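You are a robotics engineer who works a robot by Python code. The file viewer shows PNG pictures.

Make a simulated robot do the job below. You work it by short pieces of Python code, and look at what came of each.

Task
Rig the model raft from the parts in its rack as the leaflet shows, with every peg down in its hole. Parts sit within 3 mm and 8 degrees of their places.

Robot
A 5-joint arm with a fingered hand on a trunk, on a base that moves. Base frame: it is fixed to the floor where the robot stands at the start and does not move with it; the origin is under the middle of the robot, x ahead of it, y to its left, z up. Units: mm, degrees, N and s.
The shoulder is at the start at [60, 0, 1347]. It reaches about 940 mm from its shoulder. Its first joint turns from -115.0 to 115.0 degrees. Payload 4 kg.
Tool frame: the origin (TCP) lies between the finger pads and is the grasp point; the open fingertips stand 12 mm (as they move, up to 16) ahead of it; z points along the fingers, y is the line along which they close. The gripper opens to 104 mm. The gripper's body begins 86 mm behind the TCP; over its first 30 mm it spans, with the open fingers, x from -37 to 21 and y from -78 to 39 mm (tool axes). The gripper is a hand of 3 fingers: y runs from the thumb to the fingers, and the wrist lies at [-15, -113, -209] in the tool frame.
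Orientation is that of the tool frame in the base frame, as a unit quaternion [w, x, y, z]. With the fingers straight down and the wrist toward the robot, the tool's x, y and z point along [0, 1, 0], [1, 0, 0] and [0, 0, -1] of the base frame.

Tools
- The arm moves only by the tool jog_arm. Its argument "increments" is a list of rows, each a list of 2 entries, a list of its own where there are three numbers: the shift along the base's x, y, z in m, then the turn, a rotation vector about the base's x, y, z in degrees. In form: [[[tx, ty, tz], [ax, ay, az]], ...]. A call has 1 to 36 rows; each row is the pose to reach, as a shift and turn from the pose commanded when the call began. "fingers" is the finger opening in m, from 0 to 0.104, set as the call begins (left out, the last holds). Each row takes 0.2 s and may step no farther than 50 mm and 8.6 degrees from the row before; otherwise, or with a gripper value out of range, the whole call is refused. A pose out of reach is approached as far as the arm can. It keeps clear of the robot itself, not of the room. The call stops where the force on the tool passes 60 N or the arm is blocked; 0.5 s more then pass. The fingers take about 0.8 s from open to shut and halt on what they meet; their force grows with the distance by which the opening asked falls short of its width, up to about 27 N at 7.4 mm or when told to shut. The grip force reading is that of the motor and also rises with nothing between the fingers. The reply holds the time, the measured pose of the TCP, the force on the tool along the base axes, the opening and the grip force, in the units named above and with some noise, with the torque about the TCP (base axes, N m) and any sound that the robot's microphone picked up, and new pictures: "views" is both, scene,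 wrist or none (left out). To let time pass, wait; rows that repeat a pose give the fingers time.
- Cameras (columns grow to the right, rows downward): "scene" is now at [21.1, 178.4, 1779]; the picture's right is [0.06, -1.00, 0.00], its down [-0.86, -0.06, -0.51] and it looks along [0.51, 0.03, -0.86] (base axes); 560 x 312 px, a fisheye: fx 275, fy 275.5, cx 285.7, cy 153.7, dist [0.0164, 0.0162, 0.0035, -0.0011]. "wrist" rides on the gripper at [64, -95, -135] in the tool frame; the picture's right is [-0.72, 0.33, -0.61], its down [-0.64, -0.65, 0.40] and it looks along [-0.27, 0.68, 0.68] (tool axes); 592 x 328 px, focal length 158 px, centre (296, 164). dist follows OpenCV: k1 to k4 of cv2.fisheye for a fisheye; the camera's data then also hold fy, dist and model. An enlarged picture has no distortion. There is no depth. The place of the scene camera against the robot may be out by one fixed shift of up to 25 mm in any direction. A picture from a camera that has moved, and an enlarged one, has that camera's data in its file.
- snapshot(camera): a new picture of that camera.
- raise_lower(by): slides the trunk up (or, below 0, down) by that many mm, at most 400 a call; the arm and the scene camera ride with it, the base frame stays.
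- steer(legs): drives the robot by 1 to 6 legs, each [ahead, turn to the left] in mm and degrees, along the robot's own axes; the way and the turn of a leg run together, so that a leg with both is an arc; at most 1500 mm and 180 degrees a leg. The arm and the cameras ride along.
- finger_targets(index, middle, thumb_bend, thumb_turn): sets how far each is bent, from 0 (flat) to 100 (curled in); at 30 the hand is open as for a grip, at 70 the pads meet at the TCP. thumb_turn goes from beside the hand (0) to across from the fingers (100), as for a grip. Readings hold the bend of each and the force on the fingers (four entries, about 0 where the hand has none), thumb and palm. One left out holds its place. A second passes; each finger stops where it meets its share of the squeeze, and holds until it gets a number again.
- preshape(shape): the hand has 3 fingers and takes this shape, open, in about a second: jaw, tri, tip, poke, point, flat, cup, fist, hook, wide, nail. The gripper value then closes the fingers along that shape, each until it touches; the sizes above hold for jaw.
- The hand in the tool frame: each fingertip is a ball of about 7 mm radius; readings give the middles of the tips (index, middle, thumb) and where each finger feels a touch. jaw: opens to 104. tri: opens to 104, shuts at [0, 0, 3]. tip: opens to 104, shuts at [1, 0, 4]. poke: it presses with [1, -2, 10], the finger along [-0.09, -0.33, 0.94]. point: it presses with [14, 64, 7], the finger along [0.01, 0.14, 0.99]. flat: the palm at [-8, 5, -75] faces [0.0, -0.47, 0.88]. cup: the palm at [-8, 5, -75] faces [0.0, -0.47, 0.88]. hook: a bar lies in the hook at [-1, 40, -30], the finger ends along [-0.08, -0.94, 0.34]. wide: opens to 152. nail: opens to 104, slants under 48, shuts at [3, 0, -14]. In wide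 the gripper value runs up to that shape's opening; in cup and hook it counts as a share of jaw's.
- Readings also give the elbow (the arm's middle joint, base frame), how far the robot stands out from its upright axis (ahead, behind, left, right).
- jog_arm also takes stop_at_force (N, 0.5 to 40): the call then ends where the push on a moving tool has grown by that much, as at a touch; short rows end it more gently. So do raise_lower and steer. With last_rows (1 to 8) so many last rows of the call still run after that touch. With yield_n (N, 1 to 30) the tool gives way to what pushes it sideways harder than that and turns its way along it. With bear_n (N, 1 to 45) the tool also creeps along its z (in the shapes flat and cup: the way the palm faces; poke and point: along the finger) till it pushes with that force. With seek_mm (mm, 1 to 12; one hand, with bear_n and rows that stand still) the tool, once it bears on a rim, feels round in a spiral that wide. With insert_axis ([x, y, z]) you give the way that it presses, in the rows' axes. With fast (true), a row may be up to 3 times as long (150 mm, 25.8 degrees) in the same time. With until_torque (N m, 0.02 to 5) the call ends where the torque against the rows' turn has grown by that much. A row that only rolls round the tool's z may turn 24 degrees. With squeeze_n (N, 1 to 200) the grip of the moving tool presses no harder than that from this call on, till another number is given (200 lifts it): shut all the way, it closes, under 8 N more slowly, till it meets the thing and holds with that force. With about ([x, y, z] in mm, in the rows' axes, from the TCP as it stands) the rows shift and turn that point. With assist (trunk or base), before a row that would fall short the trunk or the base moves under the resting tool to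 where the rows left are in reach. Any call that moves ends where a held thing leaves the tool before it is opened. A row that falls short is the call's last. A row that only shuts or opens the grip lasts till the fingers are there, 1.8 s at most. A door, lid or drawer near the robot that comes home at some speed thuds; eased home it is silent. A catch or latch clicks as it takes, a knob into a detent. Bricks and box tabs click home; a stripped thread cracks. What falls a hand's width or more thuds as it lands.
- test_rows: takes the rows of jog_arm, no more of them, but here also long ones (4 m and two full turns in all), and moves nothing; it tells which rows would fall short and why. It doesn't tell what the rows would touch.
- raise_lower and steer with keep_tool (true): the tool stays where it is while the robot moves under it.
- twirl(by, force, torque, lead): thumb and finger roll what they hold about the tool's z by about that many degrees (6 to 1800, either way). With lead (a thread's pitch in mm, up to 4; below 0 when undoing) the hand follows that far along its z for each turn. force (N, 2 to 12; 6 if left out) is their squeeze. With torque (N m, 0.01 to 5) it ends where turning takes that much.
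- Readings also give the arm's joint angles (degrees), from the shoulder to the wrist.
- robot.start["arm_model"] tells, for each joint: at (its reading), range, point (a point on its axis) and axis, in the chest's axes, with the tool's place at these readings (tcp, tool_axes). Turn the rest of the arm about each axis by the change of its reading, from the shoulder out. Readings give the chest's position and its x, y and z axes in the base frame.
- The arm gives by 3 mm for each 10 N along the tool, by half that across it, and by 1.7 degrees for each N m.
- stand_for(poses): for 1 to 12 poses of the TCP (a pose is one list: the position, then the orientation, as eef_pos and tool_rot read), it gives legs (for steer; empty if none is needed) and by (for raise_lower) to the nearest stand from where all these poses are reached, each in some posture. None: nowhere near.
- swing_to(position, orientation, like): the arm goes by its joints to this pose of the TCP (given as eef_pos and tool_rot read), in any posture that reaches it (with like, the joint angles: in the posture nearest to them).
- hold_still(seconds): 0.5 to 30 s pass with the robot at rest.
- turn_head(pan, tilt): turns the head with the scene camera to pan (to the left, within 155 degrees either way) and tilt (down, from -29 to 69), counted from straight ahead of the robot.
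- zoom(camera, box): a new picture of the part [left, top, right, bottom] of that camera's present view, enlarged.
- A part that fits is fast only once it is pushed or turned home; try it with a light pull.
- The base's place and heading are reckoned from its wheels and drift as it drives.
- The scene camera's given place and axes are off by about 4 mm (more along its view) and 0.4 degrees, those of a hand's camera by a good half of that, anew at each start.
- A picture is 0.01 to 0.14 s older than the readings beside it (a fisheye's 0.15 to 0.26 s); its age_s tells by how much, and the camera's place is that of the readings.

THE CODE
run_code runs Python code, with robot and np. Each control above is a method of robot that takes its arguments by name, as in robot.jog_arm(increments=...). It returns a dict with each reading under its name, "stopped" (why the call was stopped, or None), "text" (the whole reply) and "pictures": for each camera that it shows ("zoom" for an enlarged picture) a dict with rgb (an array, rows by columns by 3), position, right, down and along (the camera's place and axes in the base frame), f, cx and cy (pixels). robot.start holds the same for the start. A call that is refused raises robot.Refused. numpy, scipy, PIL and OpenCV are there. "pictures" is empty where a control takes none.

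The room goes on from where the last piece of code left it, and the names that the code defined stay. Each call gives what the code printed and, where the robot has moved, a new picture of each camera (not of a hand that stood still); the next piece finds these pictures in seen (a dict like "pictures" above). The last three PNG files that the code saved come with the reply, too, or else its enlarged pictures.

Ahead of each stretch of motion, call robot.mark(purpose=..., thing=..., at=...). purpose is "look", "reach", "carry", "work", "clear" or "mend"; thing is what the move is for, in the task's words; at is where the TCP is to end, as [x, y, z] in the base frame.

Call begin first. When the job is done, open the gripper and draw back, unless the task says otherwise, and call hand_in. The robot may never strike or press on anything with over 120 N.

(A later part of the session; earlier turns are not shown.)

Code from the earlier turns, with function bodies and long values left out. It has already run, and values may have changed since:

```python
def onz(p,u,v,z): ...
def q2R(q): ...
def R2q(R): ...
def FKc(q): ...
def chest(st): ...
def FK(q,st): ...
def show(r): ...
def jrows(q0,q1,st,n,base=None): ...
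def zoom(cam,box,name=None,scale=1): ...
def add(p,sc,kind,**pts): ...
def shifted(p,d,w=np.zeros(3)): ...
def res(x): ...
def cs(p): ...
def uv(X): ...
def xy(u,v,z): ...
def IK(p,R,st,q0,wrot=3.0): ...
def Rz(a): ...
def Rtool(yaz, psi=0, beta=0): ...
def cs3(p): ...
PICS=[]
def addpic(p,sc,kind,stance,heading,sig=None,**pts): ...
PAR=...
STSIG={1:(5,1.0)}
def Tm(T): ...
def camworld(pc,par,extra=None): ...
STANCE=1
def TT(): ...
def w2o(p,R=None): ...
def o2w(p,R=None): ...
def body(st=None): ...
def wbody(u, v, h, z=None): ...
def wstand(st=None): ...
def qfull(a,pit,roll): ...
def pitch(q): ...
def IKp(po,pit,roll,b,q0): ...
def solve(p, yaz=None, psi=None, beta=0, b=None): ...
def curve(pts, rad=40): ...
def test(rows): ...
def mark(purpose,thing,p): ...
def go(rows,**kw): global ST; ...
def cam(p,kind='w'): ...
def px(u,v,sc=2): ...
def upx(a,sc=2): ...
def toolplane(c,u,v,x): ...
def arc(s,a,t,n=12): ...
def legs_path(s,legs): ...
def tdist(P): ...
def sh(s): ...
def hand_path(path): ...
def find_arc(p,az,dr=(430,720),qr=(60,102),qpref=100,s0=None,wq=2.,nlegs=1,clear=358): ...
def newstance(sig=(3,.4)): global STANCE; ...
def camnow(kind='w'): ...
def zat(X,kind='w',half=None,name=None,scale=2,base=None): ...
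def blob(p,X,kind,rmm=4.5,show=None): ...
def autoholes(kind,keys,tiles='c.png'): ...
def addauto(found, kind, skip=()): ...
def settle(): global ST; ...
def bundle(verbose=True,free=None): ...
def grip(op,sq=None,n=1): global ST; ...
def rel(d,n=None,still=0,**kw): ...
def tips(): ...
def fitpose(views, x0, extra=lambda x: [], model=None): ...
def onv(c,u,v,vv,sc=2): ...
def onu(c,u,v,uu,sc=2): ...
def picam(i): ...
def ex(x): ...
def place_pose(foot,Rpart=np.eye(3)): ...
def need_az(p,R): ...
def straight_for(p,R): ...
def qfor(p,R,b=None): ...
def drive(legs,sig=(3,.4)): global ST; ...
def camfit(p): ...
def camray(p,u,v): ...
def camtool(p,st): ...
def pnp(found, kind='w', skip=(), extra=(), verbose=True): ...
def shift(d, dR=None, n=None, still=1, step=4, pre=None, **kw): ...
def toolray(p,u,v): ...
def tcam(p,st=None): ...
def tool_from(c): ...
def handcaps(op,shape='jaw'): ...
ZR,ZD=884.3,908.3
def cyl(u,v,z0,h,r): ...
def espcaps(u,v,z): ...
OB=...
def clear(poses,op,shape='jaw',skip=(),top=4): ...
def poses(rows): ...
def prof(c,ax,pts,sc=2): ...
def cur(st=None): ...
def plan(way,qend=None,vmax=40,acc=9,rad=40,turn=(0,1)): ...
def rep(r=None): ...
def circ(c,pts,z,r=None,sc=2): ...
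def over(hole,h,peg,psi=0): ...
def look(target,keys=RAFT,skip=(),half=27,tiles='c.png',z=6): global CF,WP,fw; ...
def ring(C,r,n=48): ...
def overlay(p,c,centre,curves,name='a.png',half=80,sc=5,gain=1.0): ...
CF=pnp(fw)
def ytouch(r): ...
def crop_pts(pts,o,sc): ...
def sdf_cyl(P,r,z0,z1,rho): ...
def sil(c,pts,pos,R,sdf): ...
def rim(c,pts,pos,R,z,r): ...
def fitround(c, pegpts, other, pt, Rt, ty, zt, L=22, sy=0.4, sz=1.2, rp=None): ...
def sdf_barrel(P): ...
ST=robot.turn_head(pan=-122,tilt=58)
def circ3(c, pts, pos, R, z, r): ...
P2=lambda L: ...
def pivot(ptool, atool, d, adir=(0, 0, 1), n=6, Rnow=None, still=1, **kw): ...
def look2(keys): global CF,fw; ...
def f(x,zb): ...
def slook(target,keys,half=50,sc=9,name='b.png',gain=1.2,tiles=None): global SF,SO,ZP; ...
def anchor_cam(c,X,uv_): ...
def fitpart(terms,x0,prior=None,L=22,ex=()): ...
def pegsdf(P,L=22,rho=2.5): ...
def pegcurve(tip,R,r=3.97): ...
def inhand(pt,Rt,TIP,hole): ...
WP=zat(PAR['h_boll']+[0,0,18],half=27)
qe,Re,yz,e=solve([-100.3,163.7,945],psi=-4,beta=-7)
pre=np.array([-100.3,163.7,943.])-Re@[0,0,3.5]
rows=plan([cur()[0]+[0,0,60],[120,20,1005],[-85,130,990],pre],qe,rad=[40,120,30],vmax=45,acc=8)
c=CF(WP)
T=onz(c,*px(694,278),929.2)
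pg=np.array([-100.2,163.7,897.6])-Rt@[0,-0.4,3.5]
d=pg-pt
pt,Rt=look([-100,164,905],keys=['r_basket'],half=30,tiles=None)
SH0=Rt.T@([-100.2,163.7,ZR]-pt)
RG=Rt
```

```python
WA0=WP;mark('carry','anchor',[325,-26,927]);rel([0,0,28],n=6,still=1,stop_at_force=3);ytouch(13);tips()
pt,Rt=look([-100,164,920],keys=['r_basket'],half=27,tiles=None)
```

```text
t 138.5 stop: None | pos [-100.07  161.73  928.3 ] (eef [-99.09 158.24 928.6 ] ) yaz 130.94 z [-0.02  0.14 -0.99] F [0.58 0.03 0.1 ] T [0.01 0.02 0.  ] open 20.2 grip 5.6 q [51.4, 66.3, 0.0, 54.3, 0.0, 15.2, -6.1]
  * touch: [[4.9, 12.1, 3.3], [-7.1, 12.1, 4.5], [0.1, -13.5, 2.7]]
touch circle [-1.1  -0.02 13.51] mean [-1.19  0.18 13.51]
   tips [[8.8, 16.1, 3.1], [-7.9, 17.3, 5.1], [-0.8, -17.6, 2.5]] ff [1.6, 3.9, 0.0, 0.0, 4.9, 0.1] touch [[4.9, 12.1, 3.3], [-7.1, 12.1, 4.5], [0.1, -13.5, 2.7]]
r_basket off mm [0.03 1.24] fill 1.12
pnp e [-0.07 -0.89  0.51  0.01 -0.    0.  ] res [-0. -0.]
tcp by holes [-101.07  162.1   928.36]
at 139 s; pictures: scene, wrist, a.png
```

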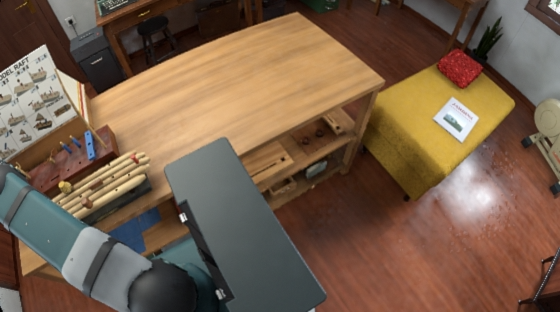

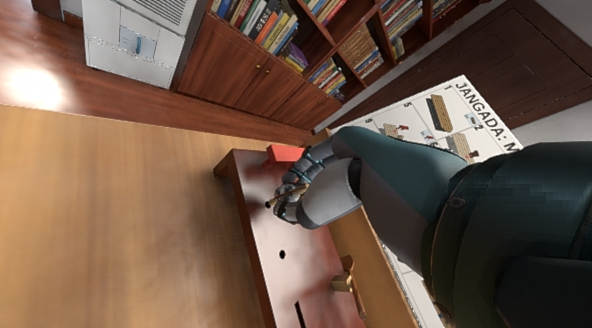

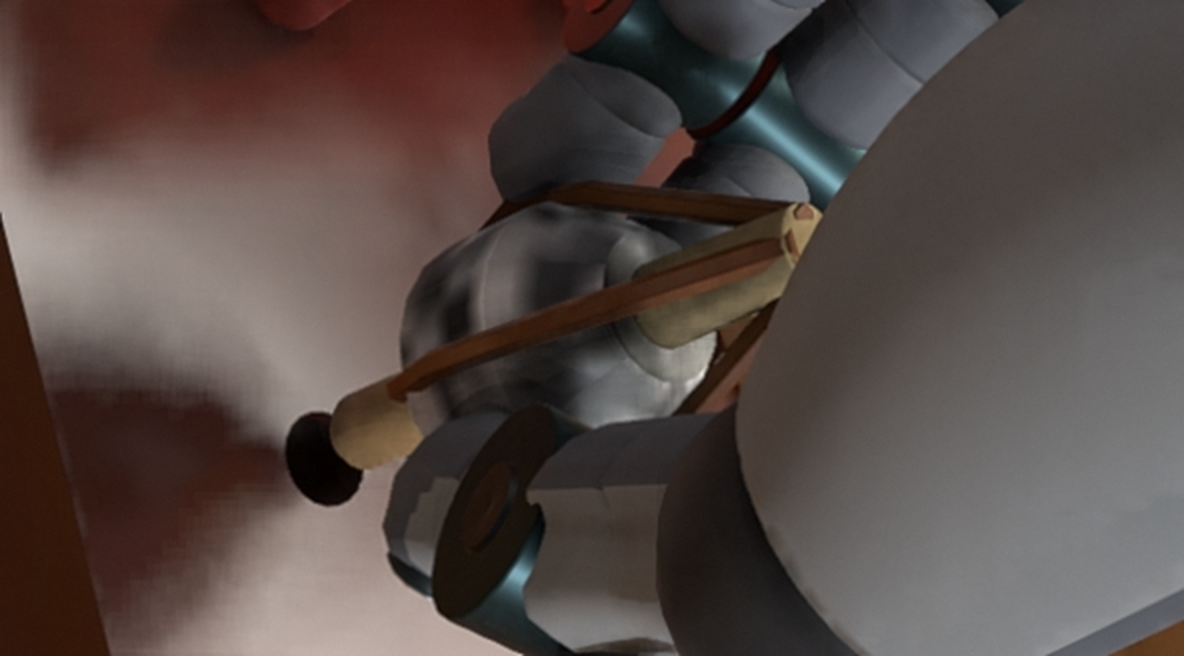

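```python
PAR['r_anch']=onz(CF(WP),*px(324,458),ZR);print(PAR['r_anch'])
TIP=SH0+RG.T@[0,0,-20];R=Rz(1.75)@RG;p=np.array([325,-26,957])-R@TIP
a=straight_for(p,R);s1=arc(wstand(),a,0)[-1];print(a,s1,tdist(s1));qe,er=qfor(p,R,wbody(*s1));print(qe,er)
pe=o2w(FK(qe,body())[0]);print(pe)
rows=plan([cur()[0]+[10,-18,50],pe],qe,rad=40,vmax=34,acc=6);clear(poses(rows),21,skip=['anchor'])
go(rows);assert not ST['stopped']
drive([[round(a,1),0]]);ytouch(13)
def relocate(ws=None,wk=None):
    if ws: addauto(autoholes('s',ws,'b.png'),'s')
    if wk: addauto(autoholes('w',wk,'c.png'),'w')
    bundle(free=['T%d'%STANCE]+['e%d'%i for i in range(len(PICS)) if PICS[i]['stance']==STANCE]);print('tcp',cur()[0],'stand',wstand())
fs=autoholes('s',['h_postF','h_postN','h_mast','h_anch','bbF','bbM','bbN'],'b.png');fw=autoholes('w',['h_postF','h_postN','h_mast','h_anch','h_esp','bbF','bbM','bbN'],'c.png')
```

```text
[-100.48  164.46  884.3 ]
-315.7098547033022 [ 751.68 -487.    177.46] [366.35]
[ 49.73  29.38   0.   112.52   0.    -6.09  -6.24] [-0.    0.01  0.01]
[ 10.03 -13.72 995.73]
rows 12 ikerr 0.0 qmin [50. 29. 55. -6. -6.] qmax [ 51.  65. 113.  15.  -6.]
clear [('esp', (11.1, 'middle')), ('red', (19.1, 'index')), ('rack', (30.4, 'thumb')), ('deck', (65.9, 'thumb'))]
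t 141.3 stop: None | pos [ 10.86 -14.24 995.98] (eef [ 12.95 -15.21 995.6 ] ) yaz 132.26 z [-0.03  0.14 -0.99] F [ 0.13 -0.18 -0.3 ] T [0.01 0.02 0.  ] open 20.3 grip 5.9 q [50.1, 28.9, 0.0, 113.3, 0.0, -6.5, -6.1]
  * touch: [[5.8, 11.9, 3.1], [-7.3, 12.7, 3.7], [0.2, -12.2, 2.8]]
t 143.9 stop: None | pos [319.79 -27.28 997.3 ] (eef [321.61 -29.7  995.  ] ) yaz 132.17 z [-0.02  0.14 -0.99] F [ 0.23  0.22 -0.3 ] T [-0.   -0.02 -0.01] open 20.4 grip 6.0 q [50.1, 28.9, 0.0, 113.2, 0.0, -6.4, -6.1]
stand [ 740.58 -488.22  177.26] clear [368.01]
touch circle [-0.33  0.85 13.33] mean [-0.91  0.41 13.45]
bbM off mm [-9.73  4.57] fill 0.92
h_postN off mm [-3.15 -6.02] fill 0.81
h_mast off mm [-3.27 -6.11] fill 0.87
h_anch off mm [-2.99 -6.  ] fill 0.78
h_esp off mm [-3.66 -6.33] fill 0.76
bbN off mm [-3.39 -6.89] fill 0.51
at 144 s; pictures: scene, wrist, b.png, c.png
```

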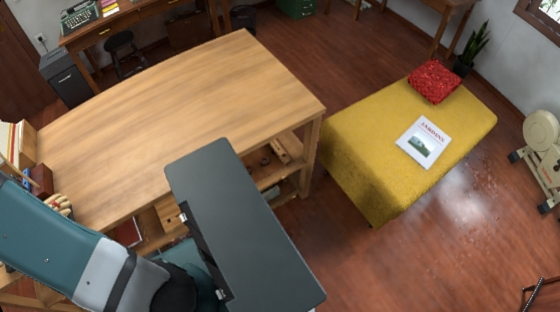

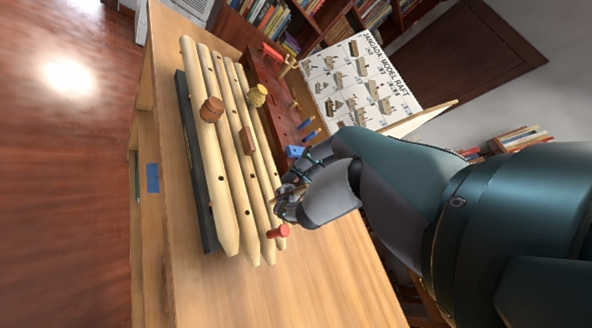

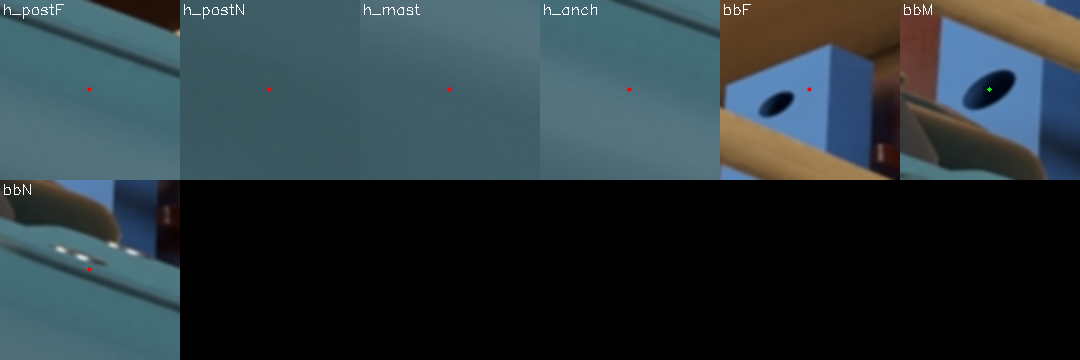

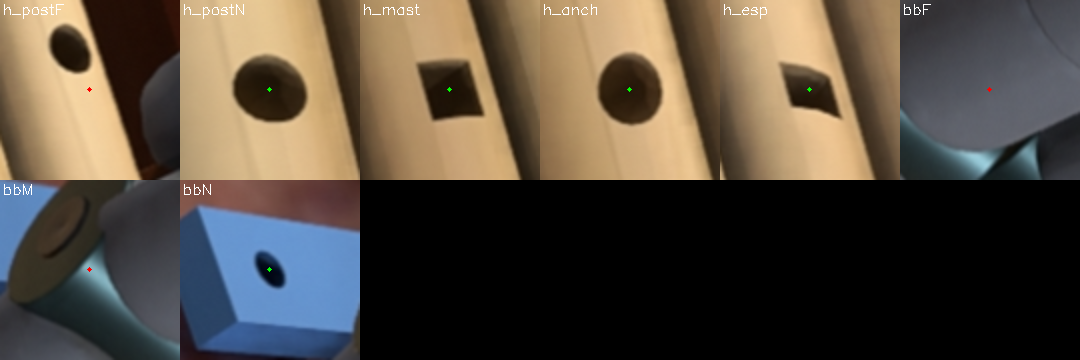

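```python
def reloc(fs=None,fw=None):
    if fs: addauto(fs,'s')
    if fw: addauto(fw,'w')
    bundle(free=['T%d'%STANCE]+['e%d'%i for i in range(len(PICS)) if PICS[i]['stance']==STANCE]);print('tcp',cur()[0],'stand',wstand(),tdist(wstand()))
STSIG[STANCE]=(6,.5);reloc(fs,fw)
pw,Rw=cur();d=np.array([325,-26,912.5])-(pw+Rw@TIP);print(d);clear([(pw+d-[0,0,z],Rw) for z in range(0,26,5)],40,skip=['anchor'])
shift(d,step=8,pre=[[d[0],d[1],-15]]);ytouch(13)
pt,Rt=look(PAR['h_anch'],keys=['h_postF','h_postN','h_mast','h_esp','h_benchN','h_benchF','h_oar'],z=22);print('tip',pt+Rt@TIP)
WO=overlay(WP,CF(WP),PAR['h_anch']+[0,0,8],[],half=50,sc=8,gain=1.2,name='b.png')
```

```text
rms [0.21, 0.29] last e [-0.07  0.09  0.15 -0.01 -0.01 -0.  ] [ 0.04  0.1   0.04 -0.02  0.02 -0.03]
sshift [  0.46  -0.29 -21.97]; scam [-4.24  0.65 -0.27 -0.07 -0.23 -0.23]; wcam [ 1.59 -1.21 -0.69 -0.3  -0.1  -0.05]; zd [908.1]; zr [884.06]; dv [25.97]; T5 [-132.5  -613.63   61.63]; 
tcp [326.31 -25.65 997.3 ] stand [ 745.21 -488.3   177.03] [367.91]
[ -1.48  -2.57 -46.03]
clear [('deck', (3.2, 'thumb')), ('bollard', (32.2, 'middle')), ('cb', (56.7, 'index')), ('table', (91.5, 'thumb'))]
t 145.5 stop: None | pos [323.89 -29.5  950.04] (eef [324.83 -31.43 950.1 ] ) yaz 132.06 z [-0.03  0.14 -0.99] F [ 0.41  0.12 -0.5 ] T [0.01 0.03 0.  ] open 20.4 grip 6.1 q [49.8, 34.8, 0.0, 113.4, 0.0, -12.5, -5.9]
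  * touch: [[5.4, 11.4, 3.2], [-8.7, 12.4, 2.8], [0.0, -12.1, 3.7]]
touch circle [-2.43  0.83 13.15] mean [-1.29  0.51 13.38]
h_postN off mm [-1.45  0.06] fill 0.71
h_mast off mm [-1.4   0.16] fill 0.74
h_esp off mm [-1.37 -0.43] fill 0.64
h_benchN off mm [-1.29 -0.72] fill 0.54
h_benchF off mm [-1.31 -0.68] fill 0.45
h_oar off mm [-1.38 -0.81] fill 0.56
pnp e [ 1.08 -0.23  0.81 -0.03  0.03 -0.07] res [-0.2  0.   0.4 -0.4  0.1  0.2 -0.6 -0.   0.1  0.3  0.2 -0.1]
tcp by holes [323.95 -28.12 950.48]
tip [324.   -25.97 911.7 ]
at 146 s; pictures: scene, wrist, c.png, a.png, b.png
```

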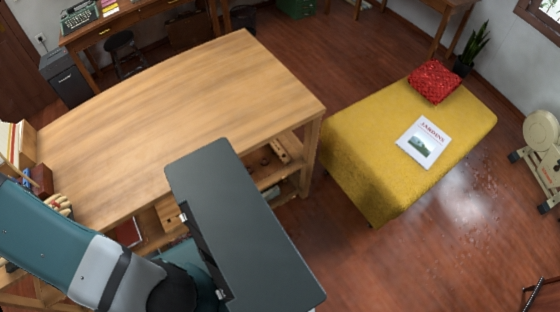

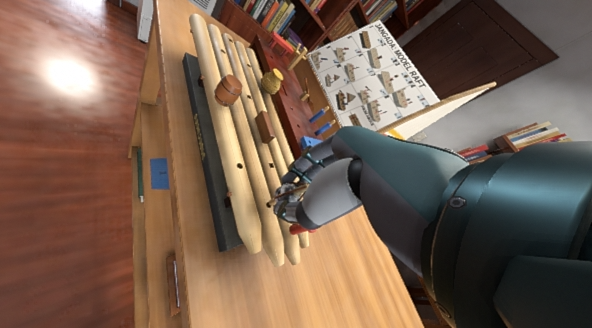

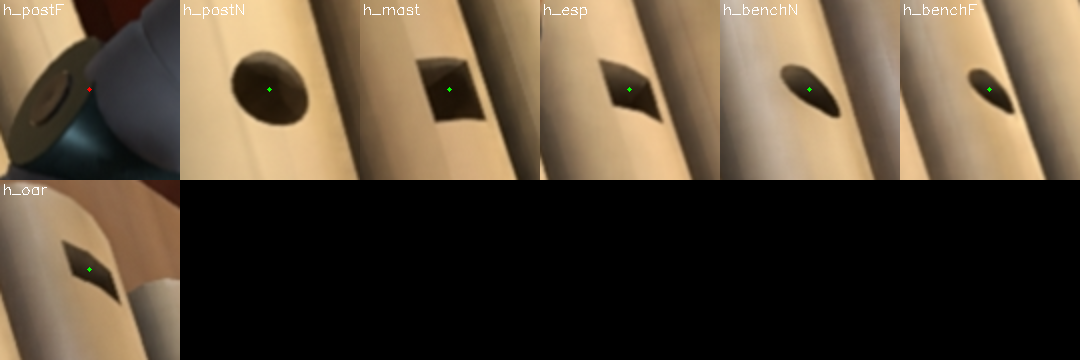

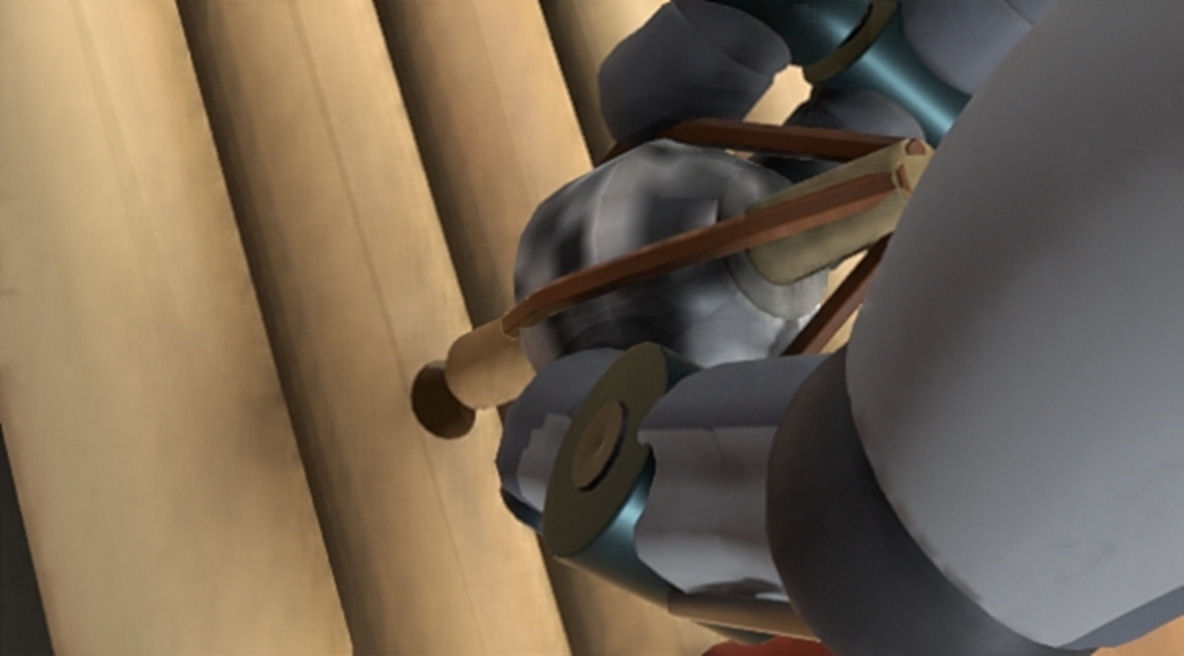

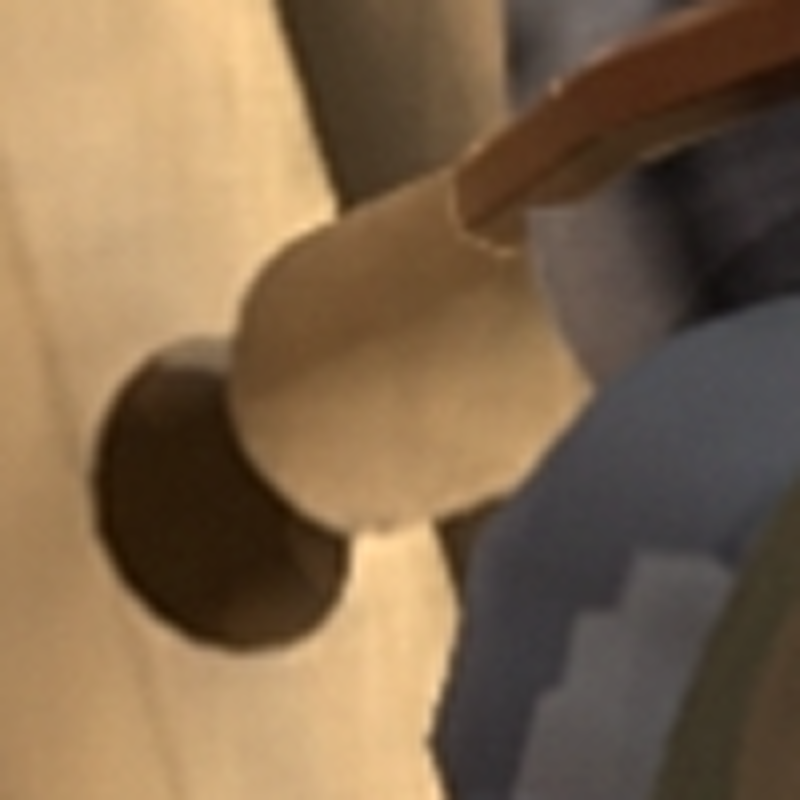

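```python
cw=anchor_cam(CF(WP),PAR['h_anch'],crop_pts([(221,494)],WO,8)[0])
wpeg=crop_pts([(445,170),(350,212),(285,250),(245,305),(229,380),(248,455),(300,510),(375,532),(440,517),(505,492)],WO,8)
wst=P2([(765,200),(830,171),(890,145),(795,282),(850,256),(885,236)]);wtop=P2([(893,160),(897,185),(902,142),(922,140)])
def prior_tool(ty,zt,sy=.45,sz=.9):
    def f(p,R,e):
        o=Rt.T@(p-pt);ax=Rt.T@R[:,2];X=o+ax*(3.3-o[2])/ax[2];return np.array([(X[1]-ty)/sy,(o[2]-zt)/sz])
    return f
terms=[lambda p,R,e:sil(cw,wpeg,p,R,lambda P:pegsdf(P,19.6,3.5))/.12,lambda p,R,e:sil(cw,wst,p,R,lambda P:sdf_cyl(P,e[0],20,45,.1))/.2,lambda p,R,e:circ3(cw,wtop,p,R,e[1],e[0])/.25,prior_tool(0.5,18.9)]
tip,Rp,x=fitpart(terms,pt+Rt@SH0,lambda p,R,e:(e-[3.7,44.9])/[.3,.5],L=19.6,ex=[3.7,44.9])
TIP=Rt.T@(tip-pt);AX=Rt.T@Rp[:,2];print(TIP)
```

```text
hole off px [0.24 0.13]
shoulder [324.33 -26.16 931.37] tilt [0.84 1.47] more [ 3.64 44.8 ] tip [323.82 -25.87 911.78] sd [0.07 0.4  0.47 0.56 0.12 0.08 0.47] 
 res [ 0.2  0.5  0.1 -0.3 -0.2  0.1  0.2  0.2 -0.1  0.2  0.5  0.2 -0.3  1.6  0.3 -1.9  0.   0.2 -0.7 -0.2 -0.3  0.3 -0.2 -0.2]
[ 1.44 -3.01 38.63]
at 146 s; pictures: none, as the robot has not moved
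```

```python
KEYS=['h_postN','h_mast','h_esp','h_benchN','h_benchF','h_oar']
def align_in(hole,TIP,AX,tip,KEYS,depth=7,h=1.3):
    global pt,Rt
    pivot(TIP,AX,np.array([hole[0],hole[1],ZD+h])-tip,n=3,Rnow=Rt,still=1)
    pt,Rt=look(hole,keys=KEYS,z=18,tiles=None);tp=pt+Rt@TIP;print('tip',tp);d=np.array(hole[:2])-tp[:2]
    if np.linalg.norm(d)>1.3 or ST['contact_force'][2]>1.5: print('HALT');inhand(pt,Rt,TIP,hole);return False
    shift([d[0],d[1],ZD-depth+1-tp[2]],pre=[[d[0],d[1],-0.2]],step=1.1,still=1,stop_at_force=1.8);tips()
    pt,Rt=look(hole,keys=KEYS,z=18,tiles=None);inhand(pt,Rt,TIP,hole);return not ST['stopped']
align_in(PAR['h_anch'],TIP,AX,tip,KEYS)
```

```text
q end [ 49.78  35.18 112.2  -10.12  -6.87]
t 146.6 stop: None | pos [326.49 -30.26 948.2 ] (eef [327.38 -31.55 946.9 ] ) yaz 132.78 z [-0.    0.12 -0.99] F [ 0.48 -0.37 -0.5 ] T [-0.06  0.03 -0.04] open 21.3 grip 6.2 q [49.8, 35.1, 0.0, 112.5, 0.0, -10.1, -6.7]
  * touch: [[4.5, 12.2, 2.9], [-8.3, 12.4, 2.1], [-0.3, -12.2, 3.0]]
h_postN off mm [-0.85  0.88] fill 0.71
h_mast off mm [-0.7   0.93] fill 0.74
h_esp off mm [-0.89  0.31] fill 0.65
h_benchN off mm [-1.02  0.04] fill 0.55
h_benchF off mm [-0.86  0.07] fill 0.45
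h_oar off mm [-1.1 -0. ] fill 0.57
pnp e [ 0.42 -0.9   1.09 -0.01  0.02  0.01] res [-0.2  0.   0.2 -0.3  0.1  0.3 -0.2 -0.  -0.1  0.2  0.3 -0.2]
tcp by holes [325.55 -29.12 948.25]
tip [326.43 -27.47 909.53]
HALT
tip [326.43 -27.47 909.53]
at 147 s; pictures: scene, wrist, a.png
```

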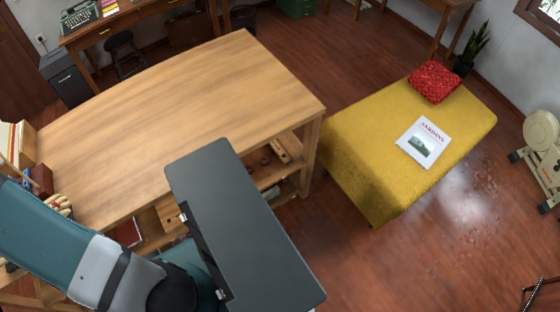

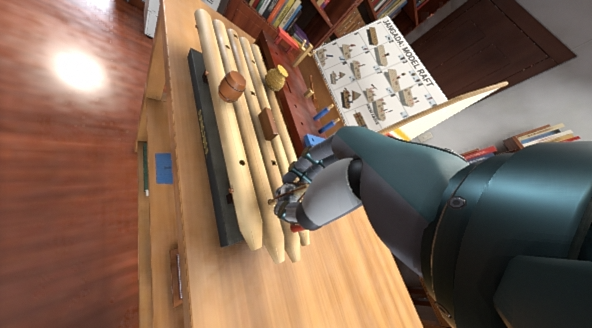

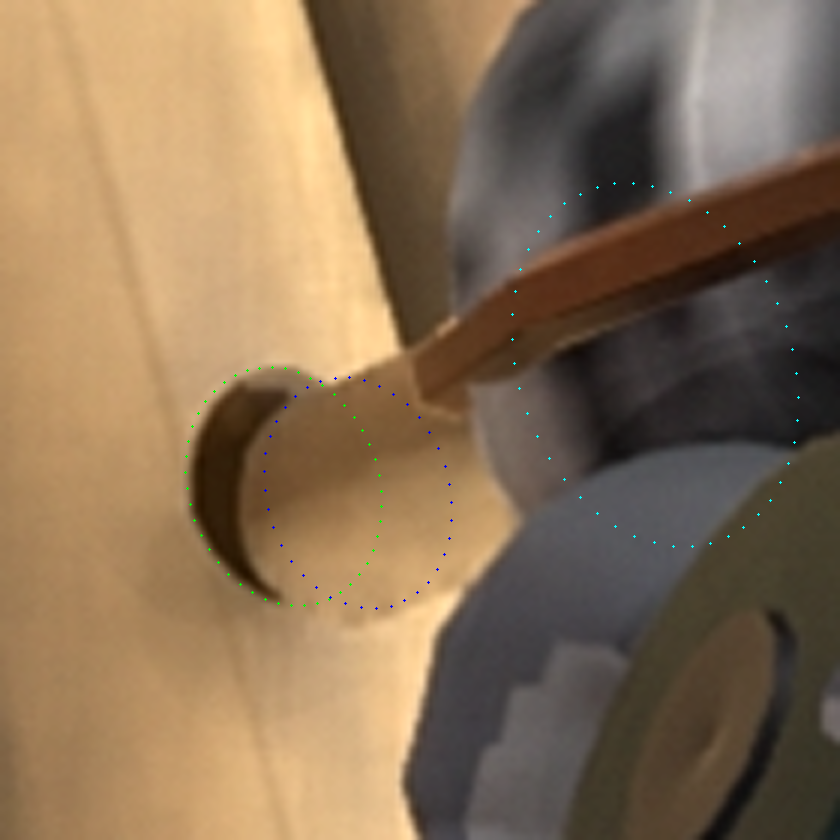

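```python
TIP=TIP+Rt.T@[0.3,-0.2,0]
def trim(hole,KEYS,tol=0.75,tries=2,gain=0.85,h=None):
    global pt,Rt
    for i in range(tries):
        tp=pt+Rt@TIP;d=np.array(hole[:2])-tp[:2]
        if np.linalg.norm(d)<tol: break
        shift([gain*d[0],gain*d[1],0 if h is None else ZD+h-tp[2]],n=1,still=1);pt,Rt=look(hole,keys=KEYS,z=18,tiles=None);print('tip',pt+Rt@TIP)
    d=np.array(hole[:2])-(pt+Rt@TIP)[:2];return np.linalg.norm(d)<tol+.15
def enter(hole,KEYS,depth=6.5,F=1.8,g=.7):
    global pt,Rt
    tp=pt+Rt@TIP;d=g*(np.array(hole[:2])-tp[:2])
    shift([d[0],d[1],ZD-depth+1-tp[2]],pre=[[d[0],d[1],-0.2]],step=1.1,still=1,stop_at_force=F);tips()
    pt,Rt=look(hole,keys=KEYS,z=18,tiles=None)
_ah=autoholes
import io,contextlib
def autoholes(kind,keys,tiles='c.png'):
    b=io.StringIO()
    with contextlib.redirect_stdout(b): out=_ah(kind,keys,tiles)
    print(kind,'found',[f[0] for f in out]);return out
if trim(PAR['h_anch'],KEYS,tries=1): enter(PAR['h_anch'],KEYS)
inhand(pt,Rt,TIP,PAR['h_anch'])
```

```text
t 147.0 stop: None | pos [323.79 -28.2  947.5 ] (eef [325.65 -29.48 947.5 ] ) yaz 132.73 z [-0.    0.12 -0.99] F [-0.06 -0.53 -0.3 ] T [-0.03 -0.03  0.01] open 21.6 grip 6.1 q [49.8, 35.4, 0.0, 112.0, 0.0, -9.9, -6.8]
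  * touch: [[5.2, 12.0, 2.7], [-7.2, 11.5, 3.7], [-0.8, -11.9, 3.2]]
w found ['h_postN', 'h_mast', 'h_esp', 'h_benchN', 'h_benchF', 'h_oar']
pnp e [ 1.36  0.24  0.85 -0.01  0.03 -0.03] res [-0.1  0.1  0.2 -0.4  0.2  0.3 -0.5 -0.1  0.   0.3  0.3 -0.1]
tcp by holes [324.26 -26.61 947.91]
tip [325.44 -25.16 909.18]
tip [325.44 -25.16 909.18]
at 147 s; pictures: scene, wrist, a.png
```

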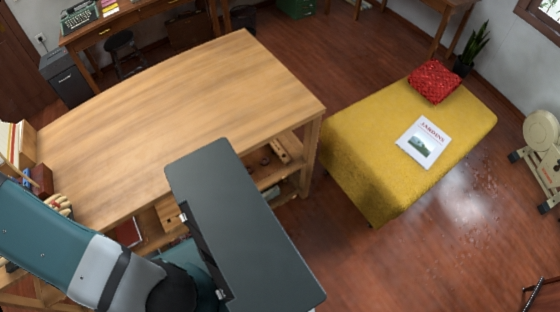

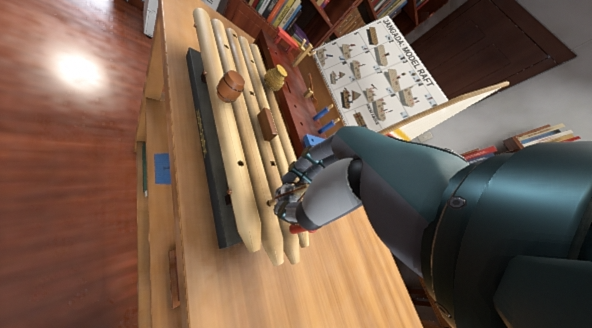

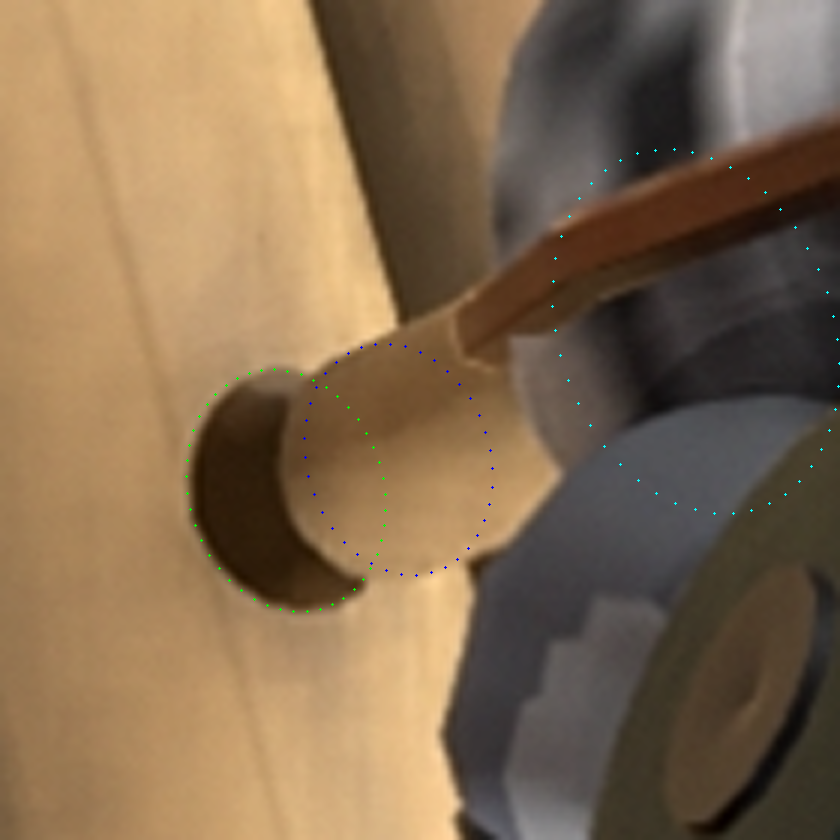

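```python
enter(PAR['h_anch'],KEYS,g=.6);inhand(pt,Rt,TIP,PAR['h_anch'])
```

```text
t 148.6 stop: None | pos [323.89 -27.08 942.29] (eef [324.74 -30.13 941.2 ] ) yaz 132.75 z [-0.    0.12 -0.99] F [-0.55 -0.39 -0.1 ] T [ 0.04 -0.01  0.02] open 21.6 grip 6.5 q [49.7, 36.1, 0.0, 111.8, 0.0, -10.5, -6.7]
  * touch: [[5.2, 11.7, 2.7], [-7.9, 12.1, 2.6], [-0.2, -11.7, 3.1]]
   tips [[9.3, 16.1, 3.6], [-8.8, 15.6, 4.5], [-0.3, -18.1, 1.4]] ff [1.3, 3.9, 0.1, 0.0, 5.3, 0.1] touch [[5.2, 11.7, 2.7], [-7.9, 12.1, 2.6], [-0.2, -11.7, 3.1]]
w found ['h_postN', 'h_mast', 'h_esp', 'h_benchN', 'h_benchF', 'h_oar']
pnp e [ 0.36 -0.84  0.15 -0.01 -0.02 -0.06] res [-0.2 -0.2  0.3 -0.1  0.2  0.4 -0.3 -0.2 -0.2  0.4  0.2 -0.2]
tcp by holes [323.22 -26.76 942.78]
tip [324.37 -25.28 904.06]
at 149 s; pictures: scene, wrist, a.png
```

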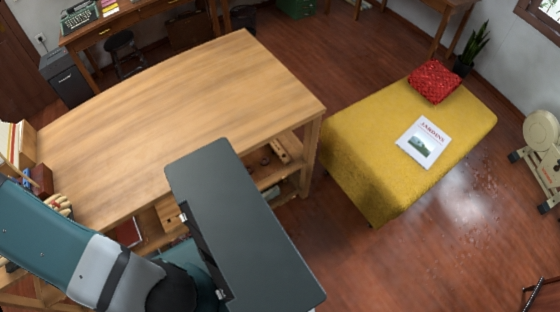

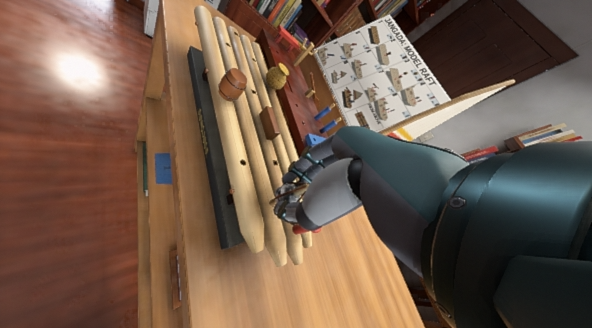

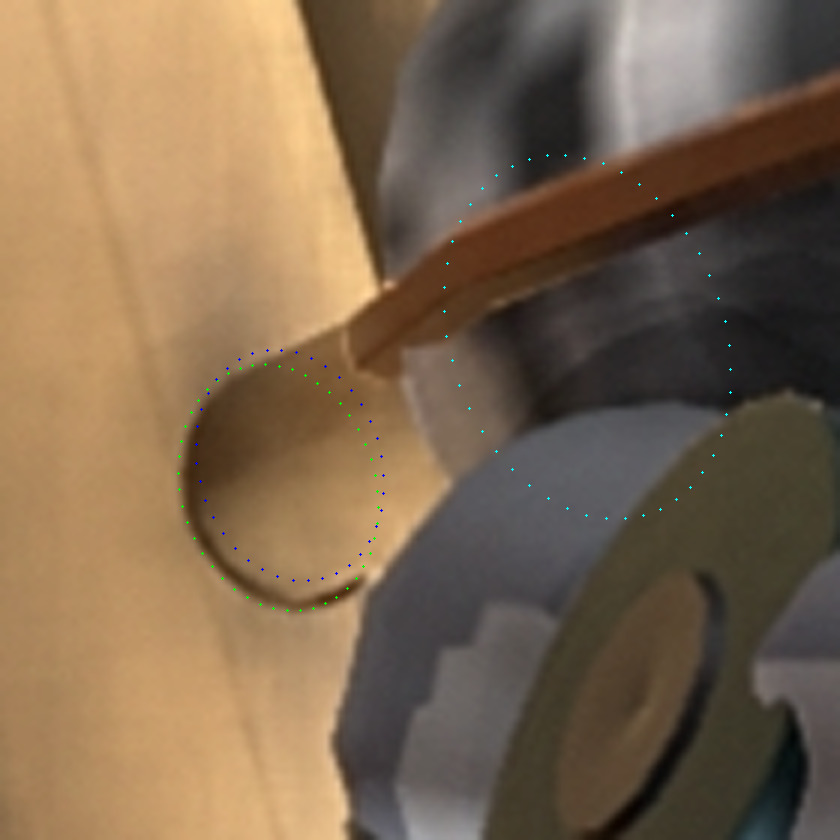

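```python
shift([0.4,-0.5,-16],pre=[[0.4,-0.5,-3]],step=2.5,still=1,stop_at_force=2.5);tips()
pt,Rt=look(PAR['h_anch'],keys=KEYS,z=18,tiles=None);print('shoulder z',(pt+Rt@TIP)[2]+19.6)
mark('clear','anchor',cur()[0]);grip(0.040);OB['anchor']=cyl(325,-26,ZD,45,14)
WP=zat(PAR['h_anch']+[0,0,20],half=27);overlay(WP,CF(WP),PAR['h_anch']+[0,0,22],[(ring([325,-26,ZD+44.8],3.65),(0,255,0)),(np.array([[325+15*a,-26+15*b,ZD+12] for a,b in [(1,0),(0,1),(-1,0),(0,-1)]]),(0,255,0))],half=130,sc=3,gain=1.5,name='a.png')
```

```text
t 150.4 stop: None | pos [323.06 -28.61 926.74] (eef [325.62 -30.38 924.9 ] ) yaz 132.77 z [-0.01  0.12 -0.99] F [-0.38  0.77  0.8 ] T [0.06 0.01 0.  ] open 21.7 grip 6.1 q [49.7, 38.2, 0.0, 111.7, 0.0, -12.6, -6.7]
  * touch: [[4.4, 12.7, 2.4], [-8.0, 12.7, 3.0], [0.7, -11.3, 2.9]]
   tips [[9.3, 16.1, 3.6], [-8.8, 15.6, 4.5], [-0.3, -18.1, 1.4]] ff [1.4, 4.3, 0.0, 0.0, 4.8, 0.0] touch [[4.4, 12.7, 2.4], [-8.0, 12.7, 3.0], [0.7, -11.3, 2.9]]
w found ['h_postN', 'h_mast', 'h_esp', 'h_benchN', 'h_benchF', 'h_oar']
pnp e [ 0.68  0.64  0.61 -0.07  0.02 -0.07] res [-0.2 -0.1  0.5 -0.2  0.2  0.4 -0.7 -0.1 -0.1  0.2  0.5 -0. ]
tcp by holes [323.94 -27.67 926.58]
shoulder z 907.4535674620583
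t 151.6 stop: None | pos [323.24 -29.13 926.5 ] (eef [325.7  -30.87 924.7 ] ) yaz 132.78 z [-0.01  0.12 -0.99] F [-0.4  0.1 -0.5] T [ 0.01 -0.02  0.01] open 40.5 grip 0.2 q [49.7, 38.2, 0.0, 111.8, 0.0, -12.6, -6.7]
tips [[9.7, 26.6, 4.3], [-9.5, 26.7, 4.1], [0.4, -28.1, 2.9]] ff [0.0, 0.1, 0.1, 0.0, 0.0, 0.0] touch None
at 152 s; pictures: scene, wrist, a.png
```

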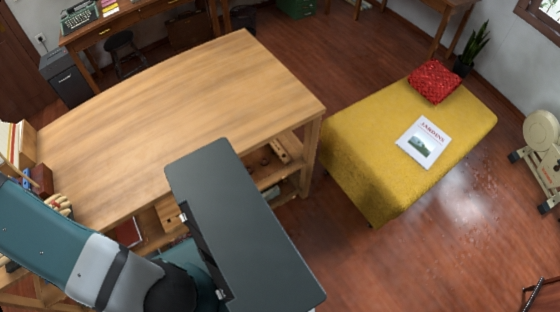

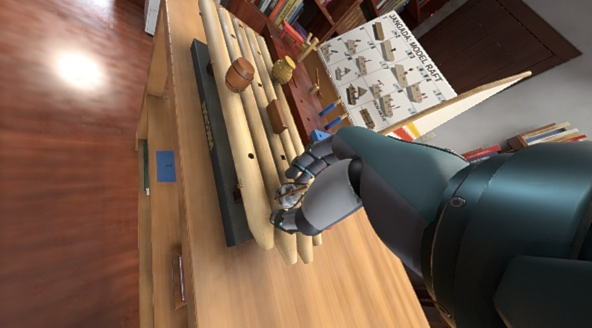

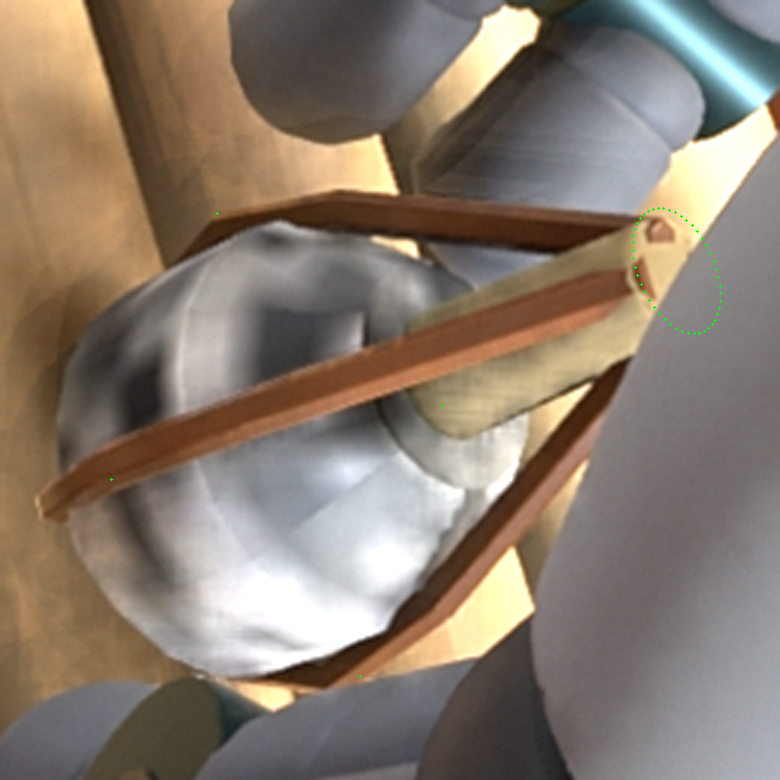

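```python
import inspect
g=globals()
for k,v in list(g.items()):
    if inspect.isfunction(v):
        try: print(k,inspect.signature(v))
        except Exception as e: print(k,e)
print(ST.keys())
print(cur())
print(wstand())
print(OB.keys())
```

```text
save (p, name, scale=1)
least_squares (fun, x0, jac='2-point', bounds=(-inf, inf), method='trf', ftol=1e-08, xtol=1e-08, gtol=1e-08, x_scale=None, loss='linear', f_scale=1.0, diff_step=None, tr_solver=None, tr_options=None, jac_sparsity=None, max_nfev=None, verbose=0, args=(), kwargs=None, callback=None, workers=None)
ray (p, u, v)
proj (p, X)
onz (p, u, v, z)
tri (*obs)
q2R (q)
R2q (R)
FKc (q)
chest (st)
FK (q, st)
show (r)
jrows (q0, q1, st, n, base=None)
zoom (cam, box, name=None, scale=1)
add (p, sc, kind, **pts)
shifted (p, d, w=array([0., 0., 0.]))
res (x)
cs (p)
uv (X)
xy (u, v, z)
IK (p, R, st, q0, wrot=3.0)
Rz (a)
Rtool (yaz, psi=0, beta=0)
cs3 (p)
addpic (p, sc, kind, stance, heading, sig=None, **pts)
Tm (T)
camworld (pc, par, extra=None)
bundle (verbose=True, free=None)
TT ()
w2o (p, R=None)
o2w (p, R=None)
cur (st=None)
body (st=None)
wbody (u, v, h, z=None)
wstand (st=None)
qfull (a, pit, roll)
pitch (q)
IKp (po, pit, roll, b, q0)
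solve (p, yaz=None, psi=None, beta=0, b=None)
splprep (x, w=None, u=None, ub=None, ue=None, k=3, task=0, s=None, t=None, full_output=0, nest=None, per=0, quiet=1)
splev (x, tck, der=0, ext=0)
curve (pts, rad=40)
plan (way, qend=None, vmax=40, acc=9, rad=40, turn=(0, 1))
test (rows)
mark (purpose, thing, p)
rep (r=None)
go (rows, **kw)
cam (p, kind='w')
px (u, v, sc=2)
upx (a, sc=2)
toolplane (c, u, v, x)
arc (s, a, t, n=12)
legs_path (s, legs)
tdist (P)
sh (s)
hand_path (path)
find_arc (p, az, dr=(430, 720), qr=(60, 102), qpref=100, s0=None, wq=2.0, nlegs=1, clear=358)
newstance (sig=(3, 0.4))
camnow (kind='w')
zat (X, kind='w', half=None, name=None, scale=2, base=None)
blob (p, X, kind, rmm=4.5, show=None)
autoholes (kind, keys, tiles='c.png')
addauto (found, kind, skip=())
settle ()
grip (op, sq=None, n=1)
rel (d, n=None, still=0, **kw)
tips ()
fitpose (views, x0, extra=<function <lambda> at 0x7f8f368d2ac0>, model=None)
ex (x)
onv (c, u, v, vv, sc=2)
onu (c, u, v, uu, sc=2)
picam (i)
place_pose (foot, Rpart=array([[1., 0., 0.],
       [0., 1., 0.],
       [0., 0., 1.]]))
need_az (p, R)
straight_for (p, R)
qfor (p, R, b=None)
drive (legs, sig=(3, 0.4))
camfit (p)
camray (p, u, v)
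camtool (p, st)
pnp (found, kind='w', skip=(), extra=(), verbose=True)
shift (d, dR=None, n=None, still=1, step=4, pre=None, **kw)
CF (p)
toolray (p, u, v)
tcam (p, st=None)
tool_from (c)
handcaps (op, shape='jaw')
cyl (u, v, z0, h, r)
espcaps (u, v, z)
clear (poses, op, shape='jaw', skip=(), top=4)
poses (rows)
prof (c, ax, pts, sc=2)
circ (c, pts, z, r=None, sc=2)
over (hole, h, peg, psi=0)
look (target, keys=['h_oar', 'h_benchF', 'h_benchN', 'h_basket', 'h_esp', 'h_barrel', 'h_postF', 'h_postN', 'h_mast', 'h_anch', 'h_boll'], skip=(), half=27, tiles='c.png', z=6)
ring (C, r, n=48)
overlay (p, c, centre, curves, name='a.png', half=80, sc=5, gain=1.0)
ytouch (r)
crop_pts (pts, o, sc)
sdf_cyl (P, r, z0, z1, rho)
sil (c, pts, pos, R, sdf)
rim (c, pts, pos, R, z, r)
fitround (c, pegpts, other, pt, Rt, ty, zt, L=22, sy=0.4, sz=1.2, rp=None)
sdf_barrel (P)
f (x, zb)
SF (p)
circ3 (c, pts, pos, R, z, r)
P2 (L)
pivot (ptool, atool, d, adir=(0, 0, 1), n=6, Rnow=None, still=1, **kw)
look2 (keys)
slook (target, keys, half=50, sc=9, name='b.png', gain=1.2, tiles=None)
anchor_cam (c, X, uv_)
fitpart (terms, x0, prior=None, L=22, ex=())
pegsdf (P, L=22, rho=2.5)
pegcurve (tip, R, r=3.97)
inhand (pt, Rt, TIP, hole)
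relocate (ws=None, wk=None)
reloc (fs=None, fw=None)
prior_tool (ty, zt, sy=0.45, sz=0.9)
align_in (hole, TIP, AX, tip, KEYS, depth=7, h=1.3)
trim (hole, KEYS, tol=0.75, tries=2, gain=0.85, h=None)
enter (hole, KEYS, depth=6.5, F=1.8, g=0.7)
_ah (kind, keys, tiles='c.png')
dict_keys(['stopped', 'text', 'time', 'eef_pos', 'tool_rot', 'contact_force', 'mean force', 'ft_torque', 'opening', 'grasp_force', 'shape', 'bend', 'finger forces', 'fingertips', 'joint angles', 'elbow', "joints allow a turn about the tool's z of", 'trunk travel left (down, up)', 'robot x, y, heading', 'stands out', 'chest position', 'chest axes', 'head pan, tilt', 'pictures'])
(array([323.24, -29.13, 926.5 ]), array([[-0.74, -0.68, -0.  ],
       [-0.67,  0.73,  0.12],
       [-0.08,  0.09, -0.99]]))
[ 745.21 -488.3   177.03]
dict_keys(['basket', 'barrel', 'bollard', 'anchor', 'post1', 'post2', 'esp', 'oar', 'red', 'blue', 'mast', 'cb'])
at 152 s; pictures: none, as the robot has not moved
```

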